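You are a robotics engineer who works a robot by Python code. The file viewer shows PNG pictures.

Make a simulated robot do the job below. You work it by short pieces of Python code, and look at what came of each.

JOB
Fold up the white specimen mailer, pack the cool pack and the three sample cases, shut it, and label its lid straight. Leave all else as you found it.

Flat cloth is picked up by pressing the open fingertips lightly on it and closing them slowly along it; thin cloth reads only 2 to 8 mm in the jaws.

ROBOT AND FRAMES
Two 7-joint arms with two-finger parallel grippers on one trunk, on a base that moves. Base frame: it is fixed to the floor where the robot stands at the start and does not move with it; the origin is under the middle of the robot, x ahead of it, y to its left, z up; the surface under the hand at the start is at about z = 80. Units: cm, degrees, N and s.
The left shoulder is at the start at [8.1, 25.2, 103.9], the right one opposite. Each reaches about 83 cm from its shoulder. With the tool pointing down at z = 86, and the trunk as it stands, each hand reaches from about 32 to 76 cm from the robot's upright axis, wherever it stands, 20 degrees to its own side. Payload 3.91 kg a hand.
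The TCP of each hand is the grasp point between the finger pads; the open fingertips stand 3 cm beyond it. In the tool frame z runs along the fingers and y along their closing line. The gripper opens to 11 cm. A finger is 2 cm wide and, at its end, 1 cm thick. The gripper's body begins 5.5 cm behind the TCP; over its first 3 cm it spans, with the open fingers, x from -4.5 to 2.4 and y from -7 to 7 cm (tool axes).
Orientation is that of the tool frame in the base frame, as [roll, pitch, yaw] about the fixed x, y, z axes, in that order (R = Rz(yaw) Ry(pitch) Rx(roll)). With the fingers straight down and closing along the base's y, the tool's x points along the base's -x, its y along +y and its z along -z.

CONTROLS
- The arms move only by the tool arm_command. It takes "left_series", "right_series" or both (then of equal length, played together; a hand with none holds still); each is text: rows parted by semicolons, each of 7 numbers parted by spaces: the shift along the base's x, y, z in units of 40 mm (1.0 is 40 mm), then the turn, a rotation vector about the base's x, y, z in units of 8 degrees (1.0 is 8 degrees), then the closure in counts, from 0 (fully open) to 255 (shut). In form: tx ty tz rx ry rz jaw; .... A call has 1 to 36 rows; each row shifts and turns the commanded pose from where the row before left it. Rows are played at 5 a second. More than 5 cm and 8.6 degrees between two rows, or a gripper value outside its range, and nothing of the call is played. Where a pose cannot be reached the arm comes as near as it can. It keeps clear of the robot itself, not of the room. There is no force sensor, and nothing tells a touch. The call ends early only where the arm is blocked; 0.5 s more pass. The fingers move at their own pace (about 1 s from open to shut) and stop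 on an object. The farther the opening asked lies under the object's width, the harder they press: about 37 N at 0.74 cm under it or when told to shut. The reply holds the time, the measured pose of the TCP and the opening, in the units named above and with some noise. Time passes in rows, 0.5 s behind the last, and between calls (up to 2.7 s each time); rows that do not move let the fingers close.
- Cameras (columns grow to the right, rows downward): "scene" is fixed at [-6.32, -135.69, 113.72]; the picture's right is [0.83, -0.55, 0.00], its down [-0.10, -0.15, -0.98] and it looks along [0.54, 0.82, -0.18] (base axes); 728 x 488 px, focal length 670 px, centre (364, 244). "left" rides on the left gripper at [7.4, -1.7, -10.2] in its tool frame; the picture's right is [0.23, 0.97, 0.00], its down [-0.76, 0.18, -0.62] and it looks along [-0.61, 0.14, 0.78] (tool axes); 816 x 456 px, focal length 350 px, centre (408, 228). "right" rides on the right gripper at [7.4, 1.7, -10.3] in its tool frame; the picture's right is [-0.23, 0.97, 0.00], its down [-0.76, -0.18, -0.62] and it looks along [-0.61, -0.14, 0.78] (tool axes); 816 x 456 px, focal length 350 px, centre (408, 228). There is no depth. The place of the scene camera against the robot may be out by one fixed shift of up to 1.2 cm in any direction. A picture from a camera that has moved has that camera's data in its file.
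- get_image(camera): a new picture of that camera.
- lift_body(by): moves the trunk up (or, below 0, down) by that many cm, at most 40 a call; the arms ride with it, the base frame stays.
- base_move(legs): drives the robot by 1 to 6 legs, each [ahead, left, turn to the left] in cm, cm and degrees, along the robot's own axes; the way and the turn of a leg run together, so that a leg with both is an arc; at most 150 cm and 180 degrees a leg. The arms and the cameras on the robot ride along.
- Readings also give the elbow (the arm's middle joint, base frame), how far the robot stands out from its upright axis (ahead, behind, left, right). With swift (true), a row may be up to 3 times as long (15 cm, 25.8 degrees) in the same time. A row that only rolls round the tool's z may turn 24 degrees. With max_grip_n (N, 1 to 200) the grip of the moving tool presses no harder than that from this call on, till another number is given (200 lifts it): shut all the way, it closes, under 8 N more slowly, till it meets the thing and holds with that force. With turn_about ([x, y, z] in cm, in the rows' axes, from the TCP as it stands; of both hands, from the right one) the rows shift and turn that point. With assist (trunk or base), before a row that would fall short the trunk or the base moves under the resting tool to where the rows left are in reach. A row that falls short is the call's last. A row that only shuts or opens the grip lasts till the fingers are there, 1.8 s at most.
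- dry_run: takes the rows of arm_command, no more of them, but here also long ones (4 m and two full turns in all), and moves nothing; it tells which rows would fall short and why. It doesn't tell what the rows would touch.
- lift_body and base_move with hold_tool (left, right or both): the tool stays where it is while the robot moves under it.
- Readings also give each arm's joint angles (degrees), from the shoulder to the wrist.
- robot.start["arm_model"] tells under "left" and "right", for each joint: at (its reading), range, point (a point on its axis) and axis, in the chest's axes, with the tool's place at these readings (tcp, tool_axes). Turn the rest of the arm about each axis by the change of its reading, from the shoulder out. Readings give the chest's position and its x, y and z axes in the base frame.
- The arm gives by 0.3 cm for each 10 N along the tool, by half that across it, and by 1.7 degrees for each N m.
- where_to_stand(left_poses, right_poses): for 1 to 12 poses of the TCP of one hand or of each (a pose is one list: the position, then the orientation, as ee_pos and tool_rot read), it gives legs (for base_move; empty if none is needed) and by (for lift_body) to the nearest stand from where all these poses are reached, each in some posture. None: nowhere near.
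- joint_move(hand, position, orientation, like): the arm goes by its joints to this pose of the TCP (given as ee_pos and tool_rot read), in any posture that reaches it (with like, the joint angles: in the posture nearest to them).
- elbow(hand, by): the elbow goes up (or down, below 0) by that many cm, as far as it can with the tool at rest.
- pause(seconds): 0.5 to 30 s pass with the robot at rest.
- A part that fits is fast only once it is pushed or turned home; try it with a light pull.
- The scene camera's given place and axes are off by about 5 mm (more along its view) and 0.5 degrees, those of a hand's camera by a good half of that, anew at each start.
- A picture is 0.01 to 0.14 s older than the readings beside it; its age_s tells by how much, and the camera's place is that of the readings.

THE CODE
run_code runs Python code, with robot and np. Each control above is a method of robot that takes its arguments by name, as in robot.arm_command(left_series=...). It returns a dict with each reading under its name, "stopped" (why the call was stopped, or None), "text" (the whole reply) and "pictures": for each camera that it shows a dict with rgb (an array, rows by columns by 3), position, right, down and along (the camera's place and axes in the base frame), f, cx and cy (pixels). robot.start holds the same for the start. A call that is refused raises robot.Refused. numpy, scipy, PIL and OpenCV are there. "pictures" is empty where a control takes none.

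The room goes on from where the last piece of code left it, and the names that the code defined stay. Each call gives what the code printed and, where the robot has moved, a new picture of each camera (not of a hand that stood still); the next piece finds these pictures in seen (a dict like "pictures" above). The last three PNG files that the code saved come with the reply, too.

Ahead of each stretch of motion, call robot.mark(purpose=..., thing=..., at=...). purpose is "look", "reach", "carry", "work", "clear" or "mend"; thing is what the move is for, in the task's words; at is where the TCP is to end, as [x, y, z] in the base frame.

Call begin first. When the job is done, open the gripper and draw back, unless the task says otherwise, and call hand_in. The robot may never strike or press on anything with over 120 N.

Request:
begin()

```text
The code runs in /workdir/runs/start0.
time: 0.0
left_ee_pos: [48.16, 12.54, 94.19]
left_tool_rot: [180.0, 0.0, -179.9]
left_finger_gap: 11.01
left_joint angles: [114.3, 28.5, -62.0, 106.9, -91.4, 114.8, -104.0]
left_elbow: [38.22, 38.89, 100.07]
right_ee_pos: [50.5, -30.35, 95.84]
right_tool_rot: [180.0, 0.1, -180.0]
right_finger_gap: 11.01
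right_joint angles: [114.0, 51.9, -57.9, 104.3, 90.1, -115.2, 50.7]
right_elbow: [30.56, -50.12, 101.5]
trunk travel left (down, up): [-30.0, 21.4]
robot x, y, heading: [0.26, -0.37, -0.2]
stands out: [55.7, 31.6, 46.1, 57.7]
chest position: [6.46, 0.01, 105.08]
chest axes: [[0.8328, 0.0, -0.5536], [0.0, 1.0, 0.0], [0.5536, 0.0, 0.8328]]
at 0 s; pictures: scene, right, left
```

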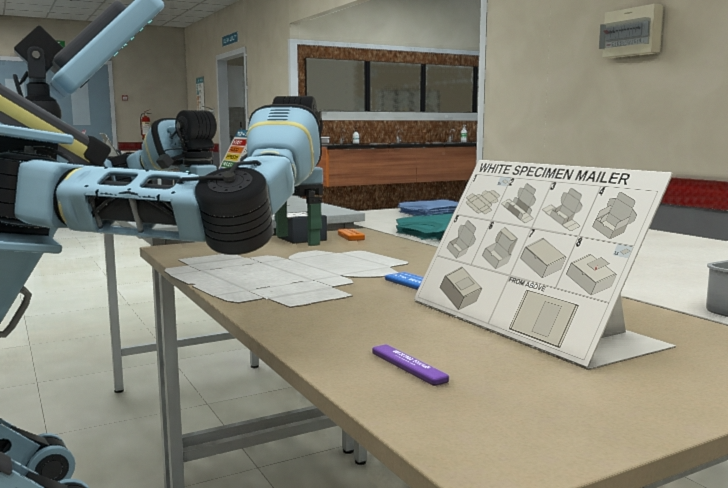

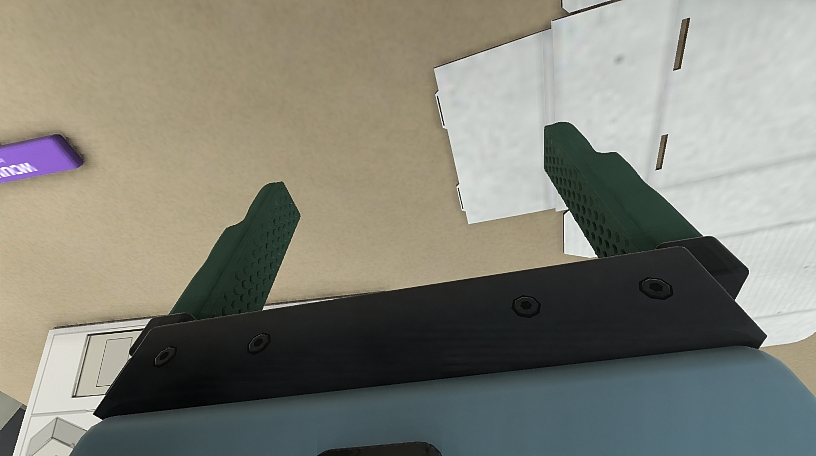

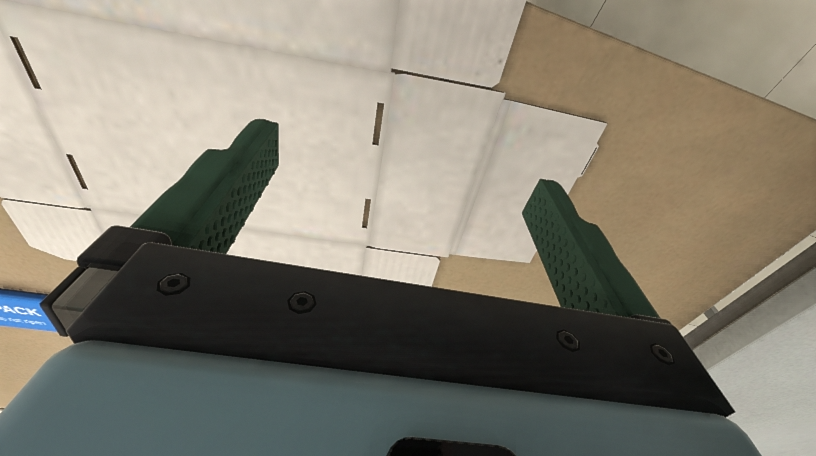

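```python
from PIL import Image
import cv2, os, json
print(robot.start.keys())
P = robot.start['pictures']
for k,v in P.items():
    print(k, {a:(b if a!='rgb' else b.shape) for a,b in v.items()})
print(robot.start['arm_model'])
def save(img, name, crop=None, s=1):
    if isinstance(img, dict): img = img['rgb']
    im = np.asarray(img).astype(np.uint8)
    if crop: 
        x0,y0,x1,y1 = crop; im = im[y0:y1,x0:x1]
    if s!=1: im = cv2.resize(im, None, fx=s, fy=s, interpolation=cv2.INTER_CUBIC)
    Image.fromarray(im).save(name)
save(P['scene'],'a.png',(400,150,690,380),4)
save(P['scene'],'b.png',(130,170,480,400),4)
```

```text
dict_keys(['stopped', 'text', 'time', 'left_ee_pos', 'left_tool_rot', 'left_finger_gap', 'left_joint angles', 'left_elbow', 'right_ee_pos', 'right_tool_rot', 'right_finger_gap', 'right_joint angles', 'right_elbow', 'trunk travel left (down, up)', 'robot x, y, heading', 'stands out', 'chest position', 'chest axes', 'pictures', 'arm_model'])
scene {'position': array([  -6.32, -135.69,  113.72]), 'right': array([ 0.8338, -0.552 ,  0.    ]), 'down': array([-0.1004, -0.1517, -0.9833]), 'along': array([ 0.5428,  0.8199, -0.182 ]), 'f': 670.4, 'cx': 364.0, 'cy': 244.0, 'age_s': 0.101, 'rgb': (488, 728, 3)}
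right {'position': array([ 43.27, -28.39, 106.01]), 'right': array([0.2262, 0.9741, 0.0014]), 'down': array([ 0.7612, -0.1777,  0.6237]), 'along': array([ 0.6078, -0.14  , -0.7817]), 'f': 349.8, 'cx': 408.0, 'cy': 228.0, 'age_s': 0.029, 'rgb': (456, 816, 3)}
left {'position': array([ 40.75,  10.66, 104.44]), 'right': array([-2.261e-01,  9.740e-01, -3.000e-04]), 'down': array([0.7606, 0.1768, 0.6248]), 'along': array([ 0.6086,  0.1411, -0.7808]), 'f': 349.8, 'cx': 408.0, 'cy': 228.0, 'age_s': 0.027, 'rgb': (456, 816, 3)}
{'left': {'at': [114.28, 28.55, -62.01, 106.92, -91.38, 114.77, -103.96], 'range': [[-66.0, 170.0], [-23.0, 147.0], [-147.0, 147.0], [2.0, 144.0], [-164.0, 164.0], [-115.0, 115.0], [-172.0, 172.0]], 'point': [[2.0, 18.2, 0.0], [2.0, 25.2, 0.0], [9.99, 29.97, 3.61], [29.22, 38.78, 13.82], [31.2, 30.81, 20.01], [30.16, 12.4, 29.83], [33.21, 12.4, 25.25]], 'axis': [[0.0, -1.0, 0.0], [-0.4112, 0.0, 0.9116], [-0.8007, -0.4779, -0.3612], [0.5675, -0.4123, -0.7127], [0.0497, 0.8812, -0.4702], [0.808, 0.2413, 0.5375], [-0.5539, -0.0001, 0.8326]], 'slides': [False, False, False, False, False, False, False], 'tcp': [40.69, 12.4, 14.01], 'tool_axes': [[-0.8326, 0.0, -0.5539], [-0.0001, 1.0, 0.0], [0.5539, 0.0001, -0.8326]]}, 'right': {'at': [113.98, 51.92, -57.87, 104.32, 90.06, -115.17, 50.71], 'range': [[-66.0, 170.0], [-23.0, 147.0], [-147.0, 147.0], [2.0, 144.0], [-164.0, 164.0], [-115.0, 115.0], [-172.0, 172.0]], 'point': [[2.0, -18.2, 0.0], [2.0, -25.2, 0.0], [7.63, -33.06, 2.5], [21.93, -49.83, 10.61], [26.23, -44.84, 18.5], [31.27, -30.2, 32.53], [34.32, -30.21, 27.95]], 'axis': [[0.0, -1.0, 0.0], [0.4065, 0.0, -0.9137], [0.5635, -0.7871, 0.2507], [-0.7267, -0.3281, 0.6035], [0.2412, 0.7007, 0.6714], [0.6439, -0.6332, 0.4295], [0.5546, -0.0005, -0.8321]], 'slides':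 [False, False, False, False, False, False, False], 'tcp': [41.81, -30.21, 16.72], 'tool_axes': [[-0.8321, 0.0, -0.5546], [0.0002, 1.0, -0.0004], [0.5546, -0.0005, -0.8321]]}}
at 0 s; pictures: a.png, b.png
```

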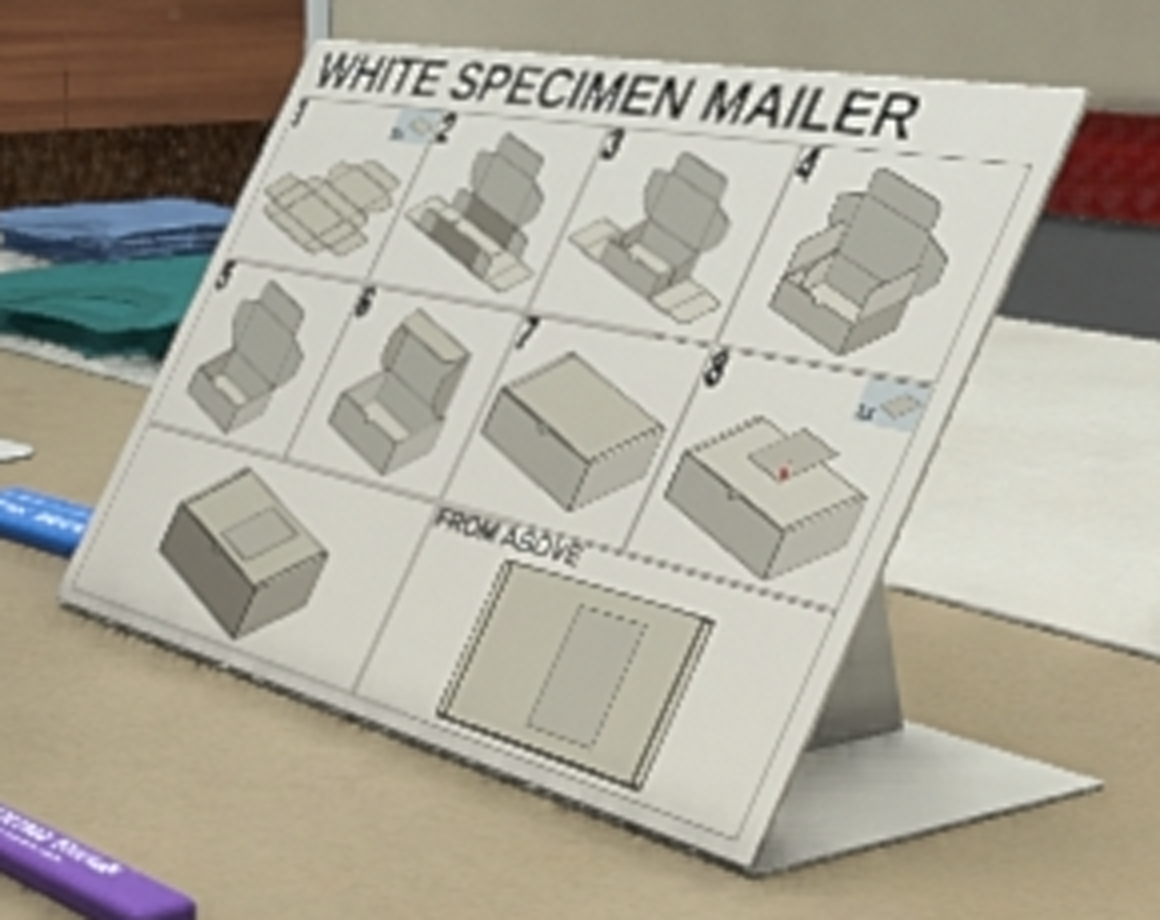

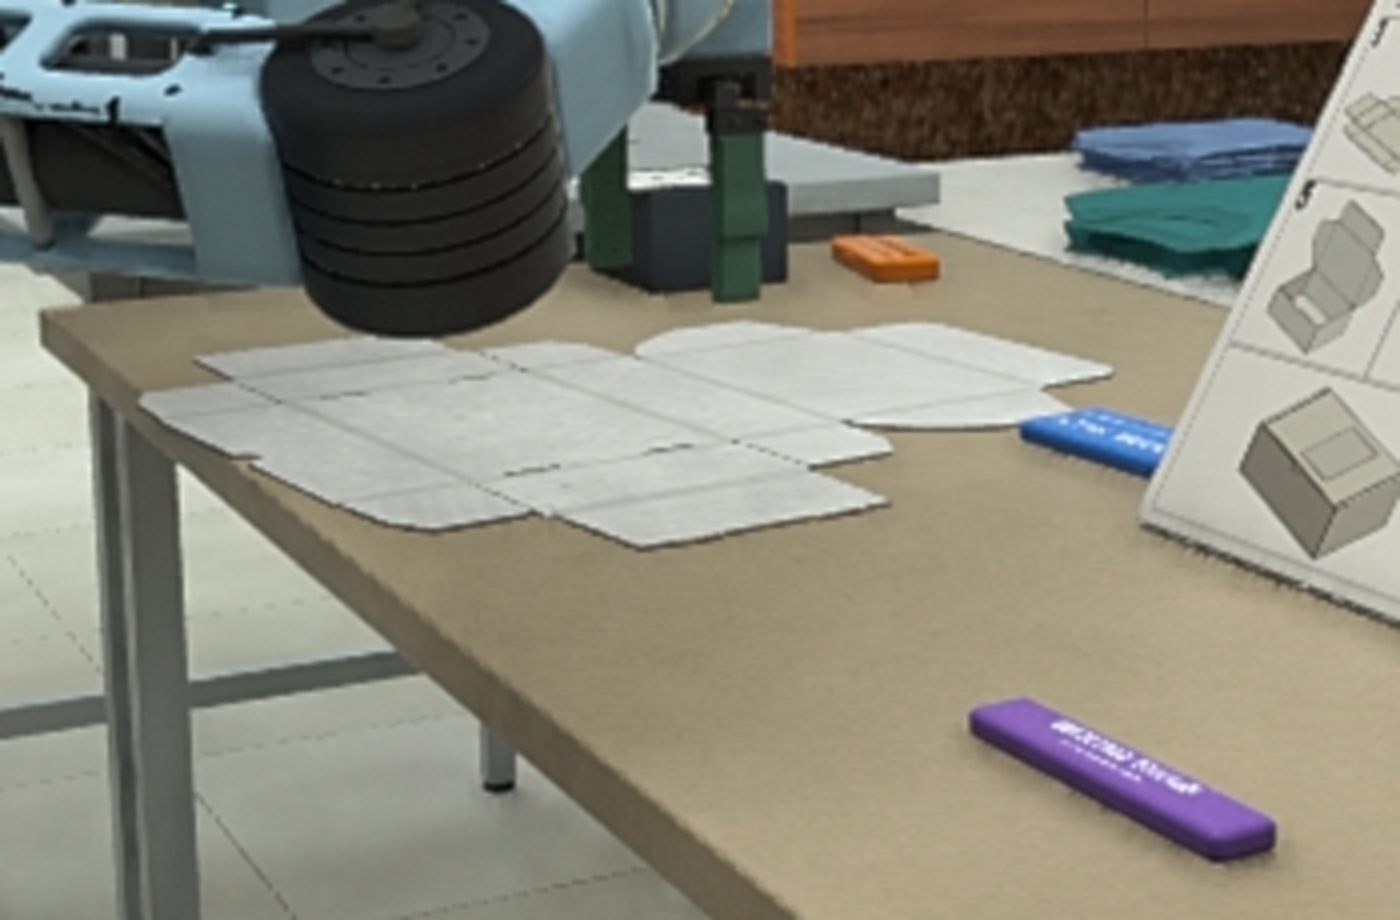

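```python
def proj(cam, p):
    p = np.asarray(p,float); d = p - cam['position']
    z = d@cam['along']
    return np.stack([cam['cx']+cam['f']*(d@cam['right'])/z, cam['cy']+cam['f']*(d@cam['down'])/z],-1)
def ray(cam,u,v):
    d = cam['along']+cam['right']*(u-cam['cx'])/cam['f']+cam['down']*(v-cam['cy'])/cam['f']
    return d/np.linalg.norm(d)
def hit(cam,u,v,z=80.0):
    d = ray(cam,u,v); t=(z-cam['position'][2])/d[2]
    return cam['position']+t*d
def tri(obs):
    A=np.zeros((3,3)); b=np.zeros(3)
    for cam,u,v in obs:
        d=ray(cam,u,v); M=np.eye(3)-np.outer(d,d); A+=M; b+=M@cam['position']
    p=np.linalg.solve(A,b)
    return p,[float(np.linalg.norm(proj(c,p)-[u,v])) for c,u,v in obs]
def ortho(cam, xr=(25,95), yr=(-50,50), z=80.0, s=12, grid=5, name=None):
    # picture: up = +x, left = +y
    xs = np.arange(xr[1],xr[0],-1/s); ys=np.arange(yr[1],yr[0],-1/s)
    X,Y=np.meshgrid(xs,ys,indexing='ij')
    pts=np.stack([X,Y,np.full_like(X,z)],-1)
    uv=proj(cam,pts).astype(np.float32)
    dz=(pts-cam['position'])@cam['along']
    uv[dz<=0]=-10
    im=cv2.remap(np.asarray(cam['rgb']).astype(np.uint8),uv[...,0],uv[...,1],cv2.INTER_CUBIC)
    im=np.ascontiguousarray(im)
    if grid:
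        ov=im.copy()
        for x in np.arange(np.ceil(xr[0]/grid)*grid,xr[1],grid):
            r=int(round((xr[1]-x)*s)); cv2.line(ov,(0,r),(im.shape[1],r),(255,0,0),1)
        for y in np.arange(np.ceil(yr[0]/grid)*grid,yr[1],grid):
            c=int(round((yr[1]-y)*s)); cv2.line(ov,(c,0),(c,im.shape[0]),(255,0,0),1)
        im=cv2.addWeighted(ov,0.3,im,0.7,0)
        for x in np.arange(np.ceil(xr[0]/grid)*grid,xr[1],grid):
            r=int(round((xr[1]-x)*s)); cv2.putText(im,'%g'%x,(0,r-2),0,0.45,(255,255,0),1)
        for y in np.arange(np.ceil(yr[0]/grid)*grid,yr[1],grid):
            c=int(round((yr[1]-y)*s)); cv2.putText(im,'%g'%y,(c+2,12),0,0.45,(255,255,0),1)
    if name: Image.fromarray(im).save(name)
    return im
ortho(P['scene'],(25,105),(-70,70),s=9,name='a.png')
ortho(P['left'],(25,85),(-30,50),s=14,name='b.png')
ortho(P['right'],(25,85),(-60,20),s=14,name='c.png');
```

```text
at 0 s; pictures: a.png, b.png, c.png
```

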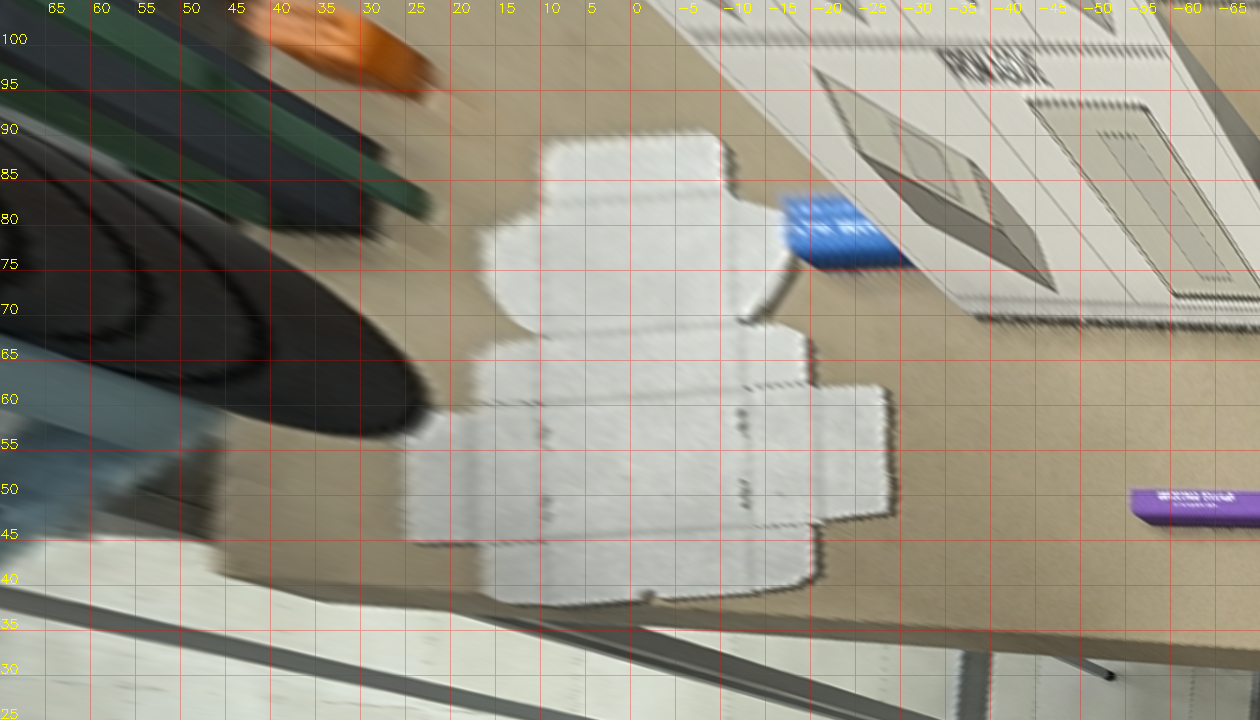

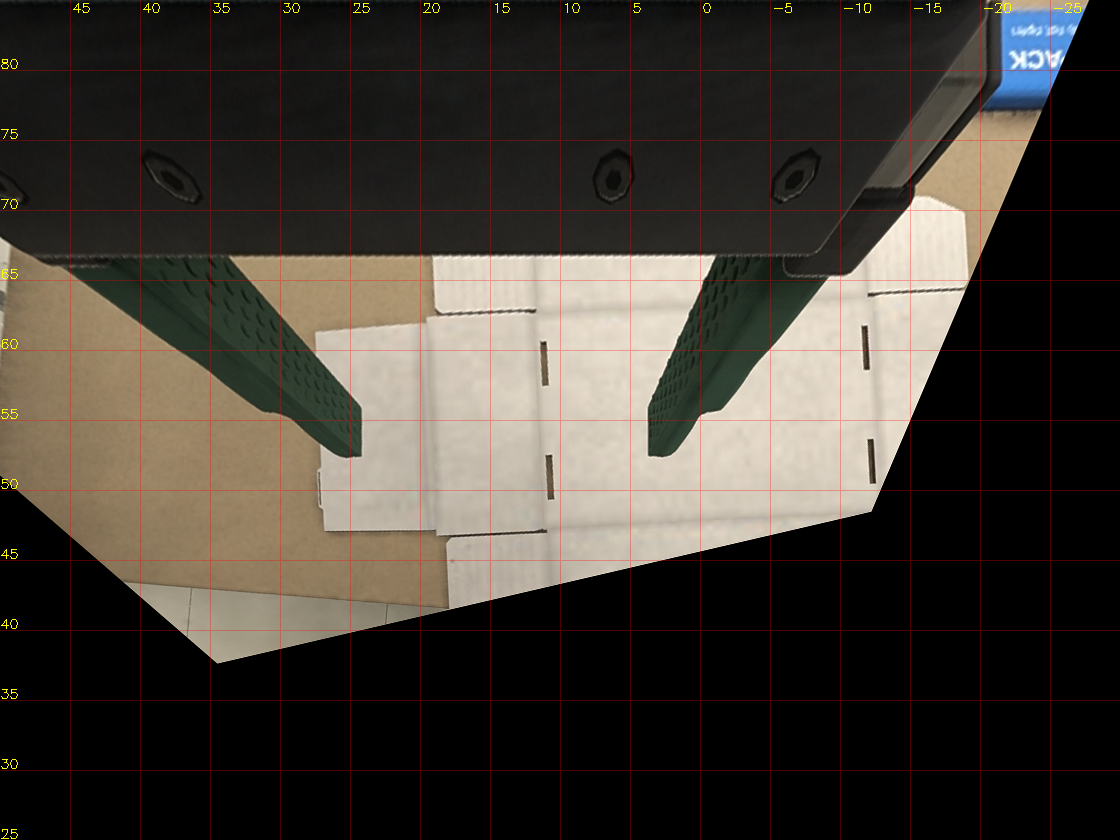

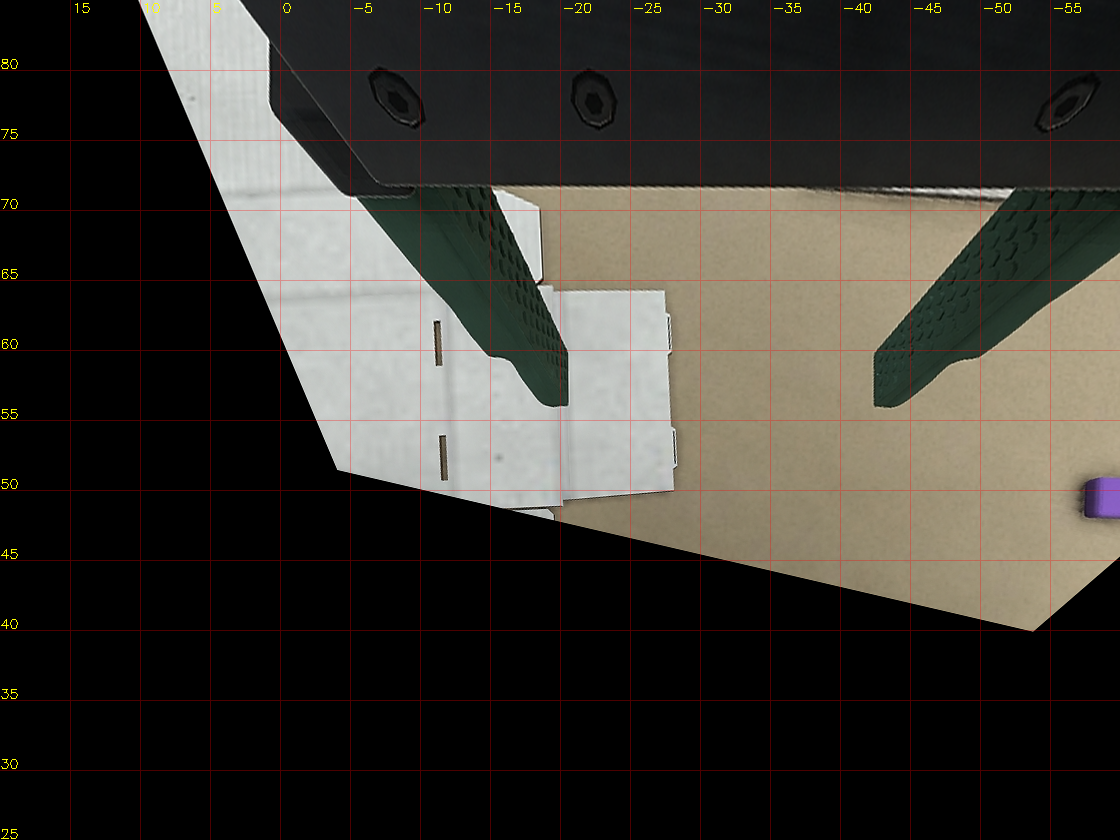

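```python
L=P['left'];R=P['right'];S=P['scene']
for a,b in [((13,37),(686,18)),((39,89),(677,70)),((69,154),(665,135)),((85,188),(660,170))]:
    print(tri([(L,*a),(R,*b)]))
save(L,'a.png',(330,0,660,300),4)
save(R,'b.png',(410,0,740,280),4)
save(L,'c.png',(0,0,330,340),3)
```

```text
(array([ 50.48672649, -11.98959524,  80.3938071 ]), [2.0025522196261463, 1.9231515652017483])
(array([ 53.68247982, -11.79055689,  80.34927497]), [2.3787198159028926, 2.32428411114288])
(array([ 58.55738629, -11.58377438,  80.36081653]), [2.2836880479371557, 2.273160996303988])
(array([ 61.63515519, -11.39348804,  80.43031181]), [2.804703202378873, 2.8002119803438945])
at 0 s; pictures: a.png, b.png, c.png
```

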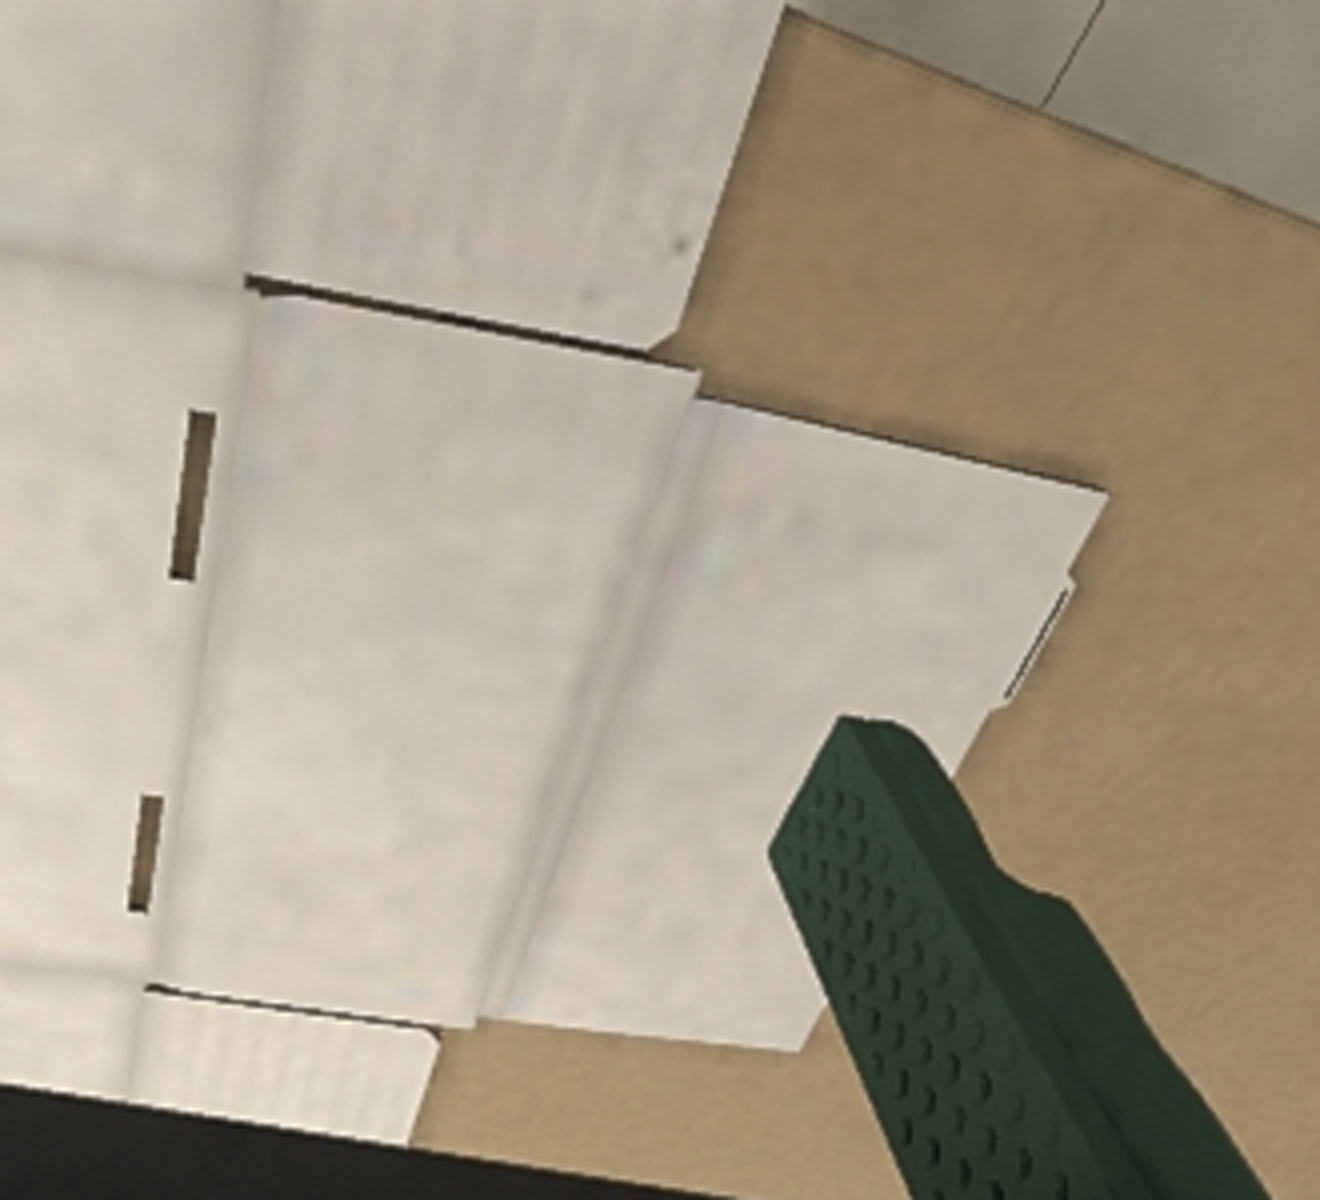

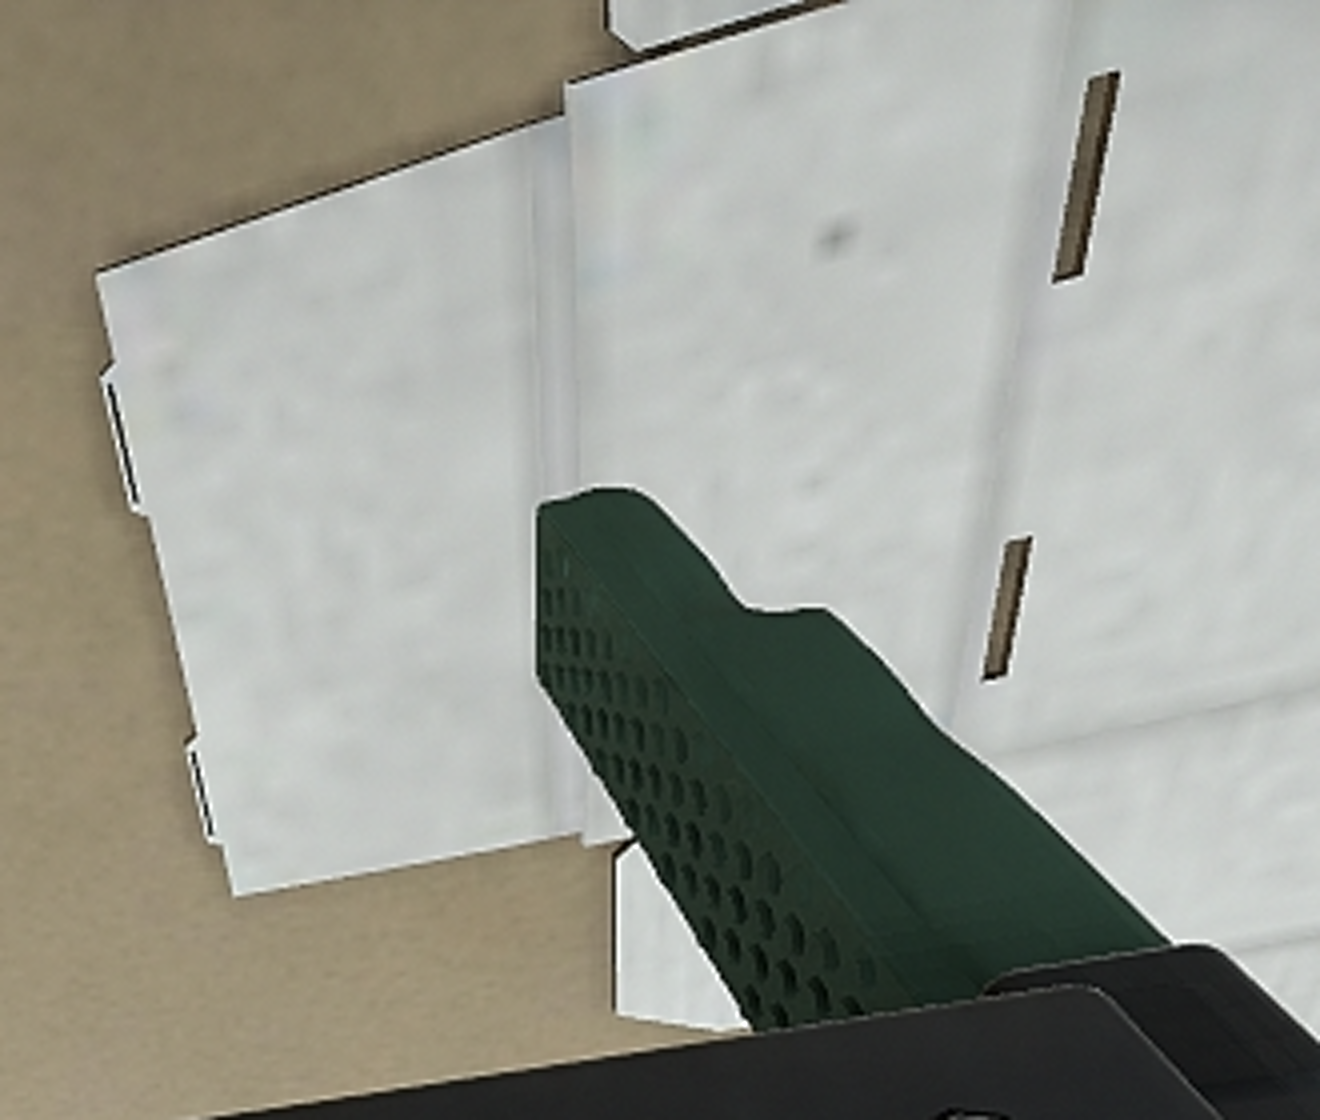

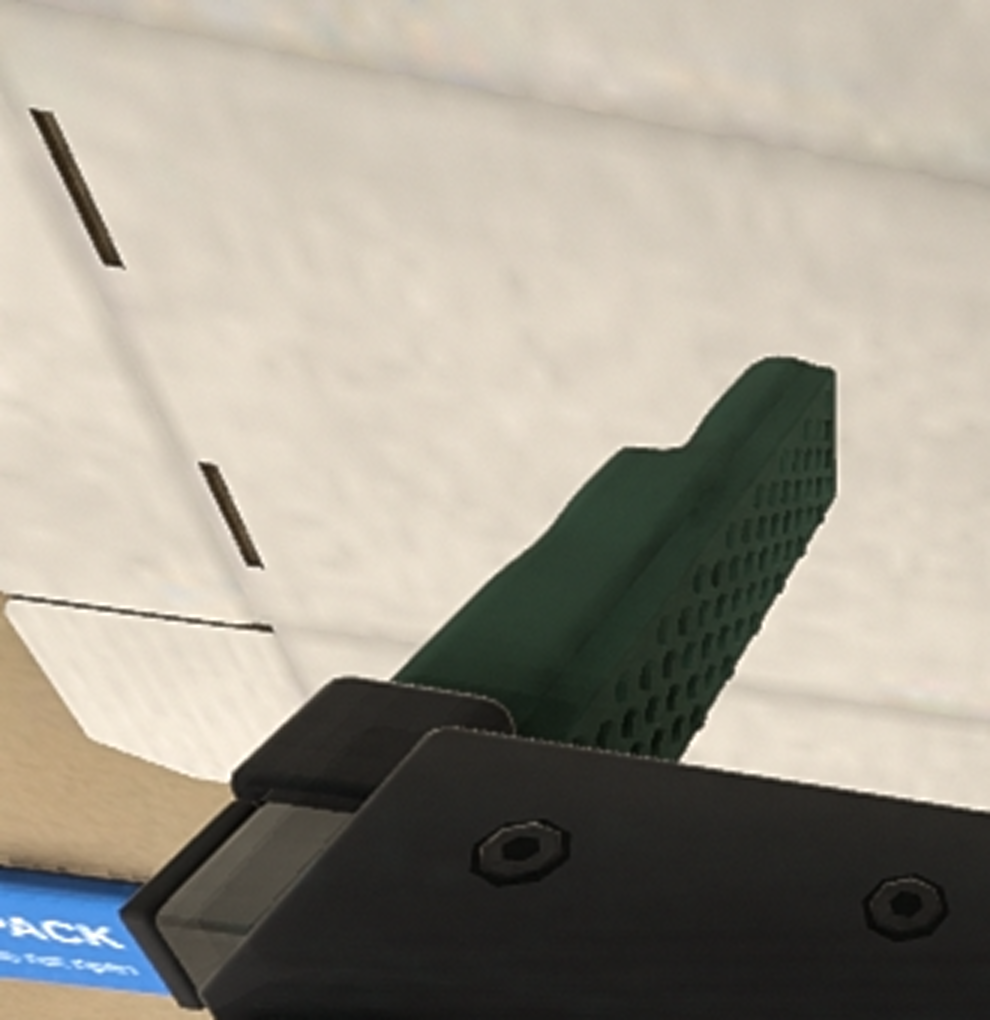

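```python
ims=[]
for i in range(12):
    r=robot.get_image(camera='scene'); ims.append(r['pictures']['scene']['rgb'].astype(float))
print(r['text'])
S0=dict(r['pictures']['scene']); S0['rgb']=np.mean(ims,0)
src=np.float32([[400+315/4,150+40/4],[400+1087/4,150+90/4],[400+750/4,150+868/4],[400+58/4,150+600/4]])-0.375
bl=hit(S0,*src[3]); br=hit(S0,*src[2]); print(bl,br,np.linalg.norm(bl-br))
# top corners: on rays, with side edges perpendicular to the bottom edge
e=(br-bl)/np.linalg.norm(br-bl)
for c,b in ((src[0],bl),(src[1],br)):
    d=ray(S0,*c); t=((b-S0['position'])@e)/(d@e); p=S0['position']+t*d; print(p,np.linalg.norm(p-b))
W,H=1400,990
M=cv2.getPerspectiveTransform(src,np.float32([[0,0],[W,0],[W,H],[0,H]]))
Image.fromarray(cv2.warpPerspective(S0['rgb'].astype(np.uint8),M,(W,H),flags=cv2.INTER_CUBIC)).save('a.png')
save(S0,'b.png',(260,185,400,260),9)
save(S0,'c.png',(135,235,425,320),5)
```

```text
taken
[ 70.0285165  -37.69248732  80.        ] [ 68.4096135  -78.99277715  80.        ] 41.3320068086104
[ 84.92947405 -38.27658019 106.10234922] 30.061808582277926
[ 83.71805318 -79.59284264 106.35246145] 30.48213622360391
at 0 s; pictures: a.png, b.png, c.png
```

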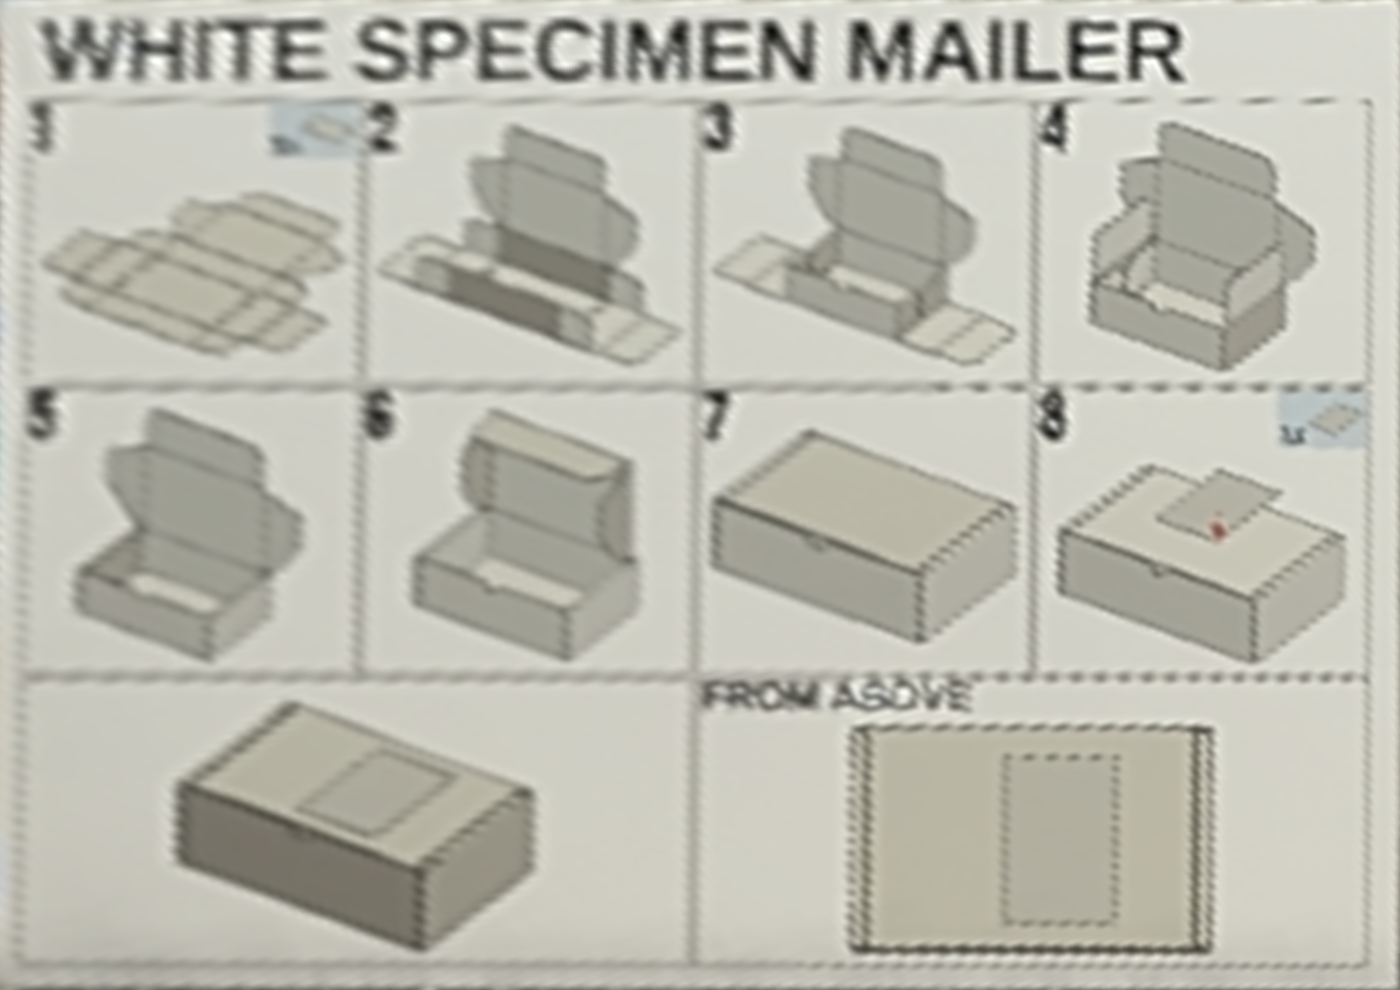

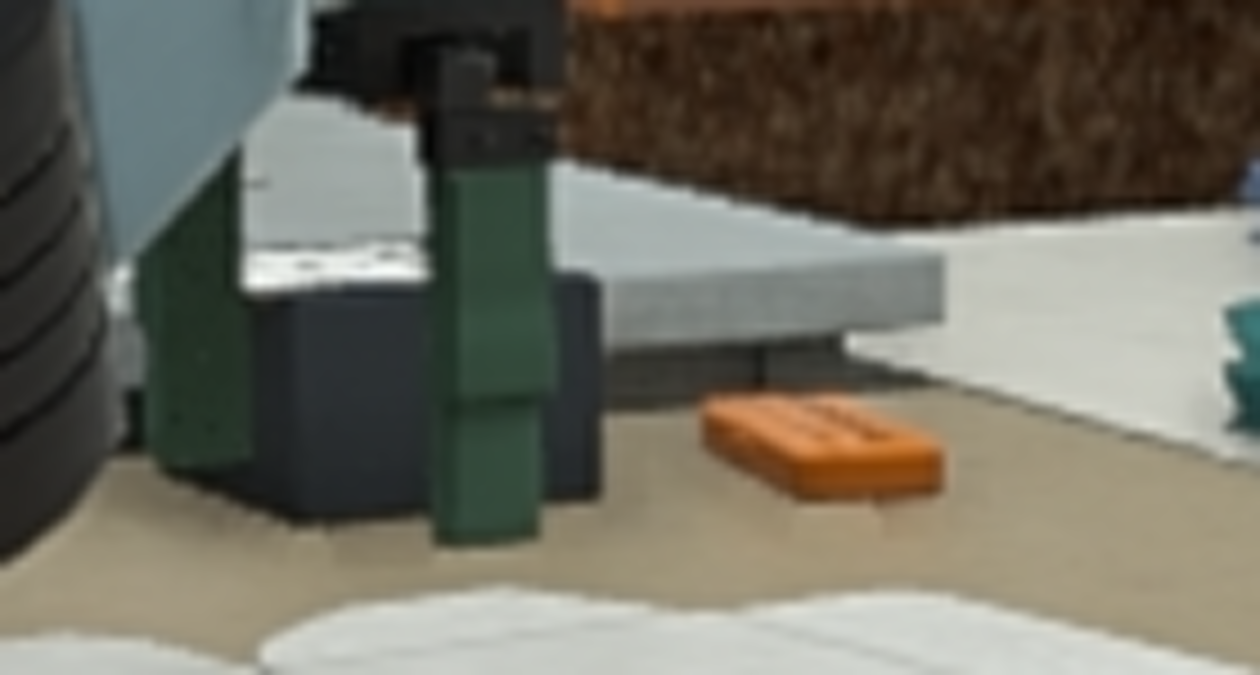

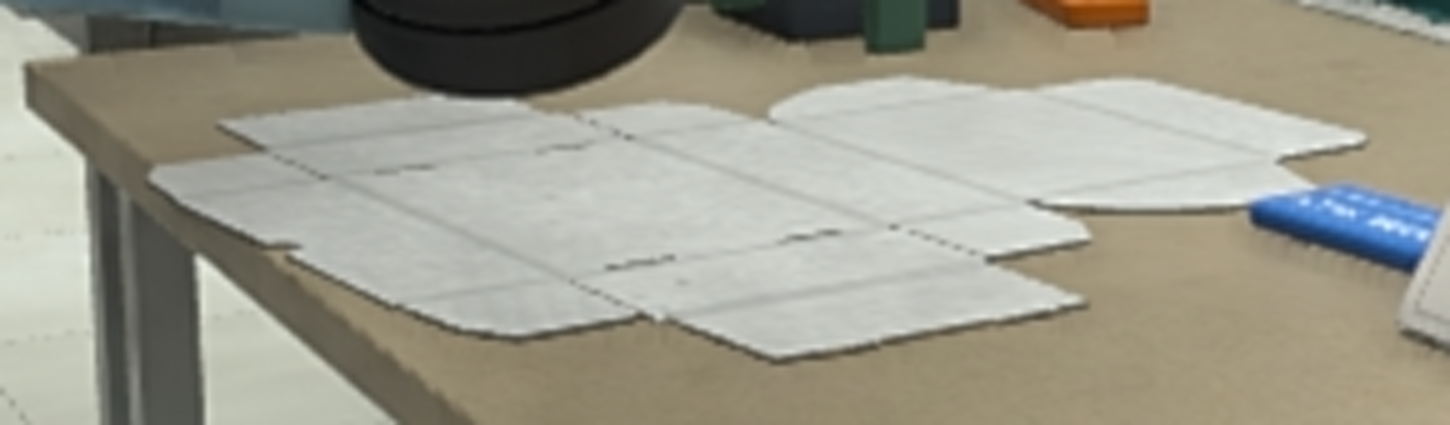

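```python
from scipy.spatial.transform import Rotation as Rot, Slerp
from scipy.optimize import least_squares
AM=robot.start['arm_model']
st=dict(robot.start)
def upd(r):
    global st
    for k,v in r.items():
        if k not in('pictures',): st[k]=v
    return r
def chest(s=None):
    s=s or st
    return np.array(s['chest position']), np.array(s['chest axes']).T
def fk(h,q,ch=None):
    m=AM[h]; Rm=np.eye(3); t=np.zeros(3); pts=[]
    for i in range(7):
        a=np.array(m['axis'][i]); a=a/np.linalg.norm(a); p=np.array(m['point'][i])
        pts.append(Rm@p+t)
        Ri=Rot.from_rotvec(a*np.radians(q[i]-m['at'][i])).as_matrix()
        t=t+Rm@(p-Ri@p); Rm=Rm@Ri
    tcp=Rm@np.array(m['tcp'])+t; Rt=Rm@np.array(m['tool_axes']).T
    cp,cR=ch or chest()
    return cR@tcp+cp, cR@Rt, np.array(pts)@cR.T+cp
for h in('left','right'):
    p,Rt,pts=fk(h,st[h+'_joint angles']); print(p,Rot.from_matrix(Rt).as_euler('xyz',degrees=True)); print(pts.round(1))
import inspect
print([m for m in dir(robot) if not m.startswith('_')])
for m in ['arm_command','dry_run','lift_body','joint_move','mark','where_to_stand','base_move','elbow']:
    try: print(m, inspect.signature(getattr(robot,m)), getattr(robot,m).__doc__)
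    except Exception as e: print(m,e)
print(robot.dry_run(left_series='0 0 1 0 0 0 0; 0 0 1 0 0 0 0; 0 0 1 0 0 0 0',right_series='0 0 1 0 0 0 0; 0 0 1 0 0 0 0; 0 0 1 0 0 0 0'))
```

```text
[48.10697845 12.38771149 94.24191393] [1.79980359e+02 4.75568543e-02 1.79941015e+02]
[[  8.1  18.2 104. ]
 [  8.1  25.2 104. ]
 [ 16.8  30.  102.6]
 [ 38.5  38.8 100.4]
 [ 43.5  30.8 104.5]
 [ 48.1  12.4 113.2]
 [ 48.1  12.4 107.7]]
[ 50.52697175 -30.19106297  95.85659019] [-1.79963166e+02  1.27152026e-02 -1.79966699e+02]
[[  8.1 -18.2 104. ]
 [  8.1 -25.2 104. ]
 [ 14.2 -33.  102.9]
 [ 30.6 -49.8 101.8]
 [ 38.6 -44.8 106. ]
 [ 50.5 -30.2 114.9]
 [ 50.5 -30.2 109.4]]
['Refused', 'start']
arm_command (**given) None
dry_run (**given) None
lift_body (**given) None
joint_move (**given) None
mark (**given) None
where_to_stand (**given) None
base_move (**given) None
elbow (**given) None
{'stopped': None, 'text': 'every row is in reach', 'every row is in reach': '', 'pictures': {}}
at 0 s; pictures: scene
```

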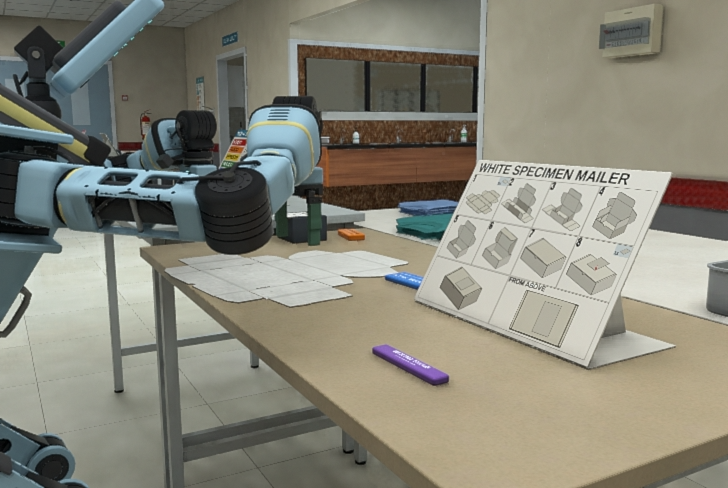

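```python
def Rof(rpy): return Rot.from_euler('xyz',rpy,degrees=True).as_matrix()
def pose(h,s=None):
    s=s or st
    return np.array(s[h+'_ee_pos'],float), Rof(s[h+'_tool_rot'])
for h in('left','right'):
    p,Rt=pose(h); c=P[h]
    print(h,'cam in tool',(Rt.T@(c['position']-p)).round(3))
    for y in(-5.5,5.5):
        for x in(1,-1):
            print(x,y,proj(c,p+Rt@np.array([x,y,3])).round(1))
def s5(u,v): return (135+(u+.5)/5-.5,235+(v+.5)/5-.5)
def l4(u,v): return (330+(u+.5)/4-.5,(v+.5)/4-.5)
def r4(u,v): return (410+(u+.5)/4-.5,(v+.5)/4-.5)
def l3(u,v): return ((u+.5)/3-.5,(v+.5)/3-.5)
for nm,a,b in [('Rn0',s5(607,269),hit(R,*r4(1105,73),80.35)),('Rn1',s5(674,258),hit(R,*r4(1068,279),80.35)),('Rf0',s5(786,238),hit(R,*r4(1019,539),80.35)),('Rf1',s5(840,232),hit(R,*r4(995,679),80.35)),
  ('Ln0',s5(378,173),hit(L,*l4(203,412),80.35)),('Ln1',s5(431,166),hit(L,*l4(182,579),80.35)),('Lf0',s5(540,151),hit(L,*l4(152,797),80.35)),('Lf1',s5(590,145),hit(L,*l4(138,911),80.35))]:
    print(nm,b.round(2),(np.array(a)-proj(S0,b)).round(2))
```

```text
left cam in tool [  7.413  -1.867 -10.25 ]
1 -5.5 [281.4 125.3]
-1 -5.5 [281.2 169.2]
1 5.5 [539.5 179.8]
-1 5.5 [520.2 215.6]
right cam in tool [  7.212   1.96  -10.183]
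1 -5.5 [272.2 178.4]
-1 -5.5 [291.9 214.8]
1 5.5 [532.6 122.5]
-1 5.5 [533.1 167.2]
Rn0 [ 50.61 -11.94  80.35] [-7.05  4.09]
Rn1 [ 53.8  -11.77  80.35] [-7.28  4.08]
Rf0 [ 58.7  -11.56  80.35] [-5.2   3.29]
Rf1 [ 61.88 -11.37  80.35] [-7.06  4.15]
Ln0 [49.23 10.68 80.35] [-5.87  3.61]
Ln1 [52.35 10.85 80.35] [-7.62  3.9 ]
Lf0 [57.28 11.06 80.35] [-4.83  3.45]
Lf1 [60.33 11.23 80.35] [-6.23  3.81]
at 0 s; pictures: none, as the robot has not moved
```

```python
for i in range(4):
    r=robot.get_image(camera='right'); c=r['pictures']['right']; print(c['position'],c['along'],c['right'],[k for k in r.keys()])
for i in range(4):
    r=robot.pause(seconds=0.5); print(r['time'],r['left_ee_pos'],r['left_tool_rot'],r['right_ee_pos'],r['right_tool_rot'],r['robot x, y, heading'],r['right_joint angles'])
```

```text
[ 43.27 -28.39 106.01] [ 0.6078 -0.14   -0.7817] [0.2262 0.9741 0.0014] ['stopped', 'text', 'taken', 'pictures']
[ 43.27 -28.39 106.01] [ 0.6078 -0.14   -0.7817] [0.2262 0.9741 0.0014] ['stopped', 'text', 'taken', 'pictures']
[ 43.27 -28.39 106.01] [ 0.6078 -0.14   -0.7817] [0.2262 0.9741 0.0014] ['stopped', 'text', 'taken', 'pictures']
[ 43.27 -28.39 106.01] [ 0.6078 -0.14   -0.7817] [0.2262 0.9741 0.0014] ['stopped', 'text', 'taken', 'pictures']
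0.5 [48.17, 12.54, 94.18] [180.0, 0.0, -179.9] [50.5, -30.36, 95.85] [180.0, 0.1, -180.0] [0.26, -0.37, -0.2] [114.0, 51.9, -57.9, 104.3, 90.1, -115.2, 50.7]
1.0 [48.16, 12.54, 94.19] [180.0, 0.0, -179.9] [50.5, -30.36, 95.84] [180.0, 0.1, -180.0] [0.26, -0.37, -0.2] [114.0, 51.9, -57.9, 104.3, 90.1, -115.2, 50.7]
1.5 [48.16, 12.54, 94.19] [180.0, 0.0, -179.9] [50.5, -30.35, 95.84] [180.0, 0.1, -180.0] [0.26, -0.37, -0.2] [114.0, 51.9, -57.9, 104.3, 90.1, -115.2, 50.7]
2.0 [48.16, 12.54, 94.19] [180.0, 0.0, -179.9] [50.5, -30.35, 95.84] [180.0, 0.1, -180.0] [0.26, -0.37, -0.2] [114.0, 51.9, -57.9, 104.3, 90.1, -115.2, 50.7]
at 2 s; pictures: scene
```

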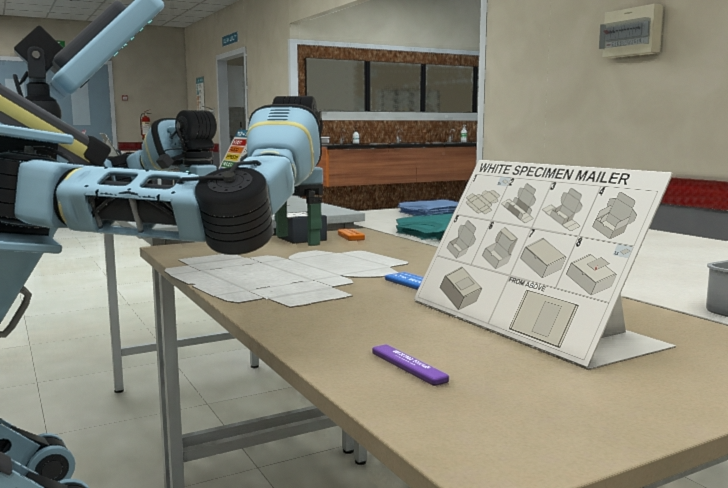

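```python
def fixS(c):
    c=dict(c); c['cx']=364-6.4; c['cy']=244+3.85; return c
S1=fixS(S0)
pts={'R inner near':[(S1,*s5(778,357)),(R,*r4(97,272))],
'R inner far':[(S1,*s5(1086,298)),(R,*r4(234,895))],
'R outer near':[(S1,*s5(656,320)),(R,*r4(566,84))],
'L inner near':[(S1,*s5(219,123)),(L,*l4(1108,493))],
'R back ear tip':[(S1,*s5(1088,238)),(R,*r4(617,1013)),(L,*l3(88,737))],
'R corner front':[(S1,*s5(570,278))],
'L corner front':[(S1,*s5(327,177)),(L,*l4(247,281))],
'L corner back':[(S1,*s5(632,136)),(L,*l4(147,988))],
'R corner back':[(S1,*s5(890,227)),(L,*l3(272,629))],
}
for k,o in pts.items():
    if len(o)>1:
        p,e=tri(o); print(k,p.round(2),np.round(e,1))
    else: print(k,hit(*o[0],80.35))
print('table edge L',hit(L,*l4(790,10),80.1),hit(L,816,121,80.1))
print('table edge S',[hit(S1,u,v,80.1).round(1) for u,v in[(140.5,248.5),(230,321),(330,403),(425,480)]])
print('front wall edge S',[hit(S1,*s5(u,v),80.35).round(1) for u,v in[(150,178),(200,212),(270,245),(292,260),(400,306),(460,329),(520,338)]])
ortho(S1,(30,105),(-45,50),z=80.35,s=13,name='a.png');
```

```text
R inner near [ 49.89 -28.06  80.36] [0.1 0.1]
R inner far [ 63.92 -27.44  80.46] [0.3 0.5]
R outer near [ 48.78 -20.2   80.21] [0.4 1.6]
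L inner near [47.11 26.6  80.31] [0.4 1.5]
R back ear tip [ 69.71 -18.63  80.34] [0.5 1.  2.2]
R corner front [ 48.48058665 -12.65349814  80.35      ]
L corner front [46.99 10.99 80.41] [0.1 0.3]
L corner back [62.75 11.75 80.33] [0.6 1.6]
R corner back [ 63.88 -11.81  80.24] [0.5 1.2]
table edge L [41.58154683 18.03038379 80.1       ] [43.55939125 41.27868809 80.1       ]
table edge S [array([43.8, 47.8, 80.1]), array([ 37. , -30.1,  80.1]), array([ 33.5, -69.4,  80.1]), array([ 31.8, -89.9,  80.1])]
front wall edge S [array([40.2, 15.6, 80.4]), array([39.8,  7.4, 80.4]), array([40.3, -0.3, 80.4]), array([40.1, -3.4, 80.4]), array([ 41. , -13.1,  80.4]), array([ 41.6, -17.7,  80.4]), array([ 43. , -20.2,  80.4])]
at 2 s; pictures: a.png
```

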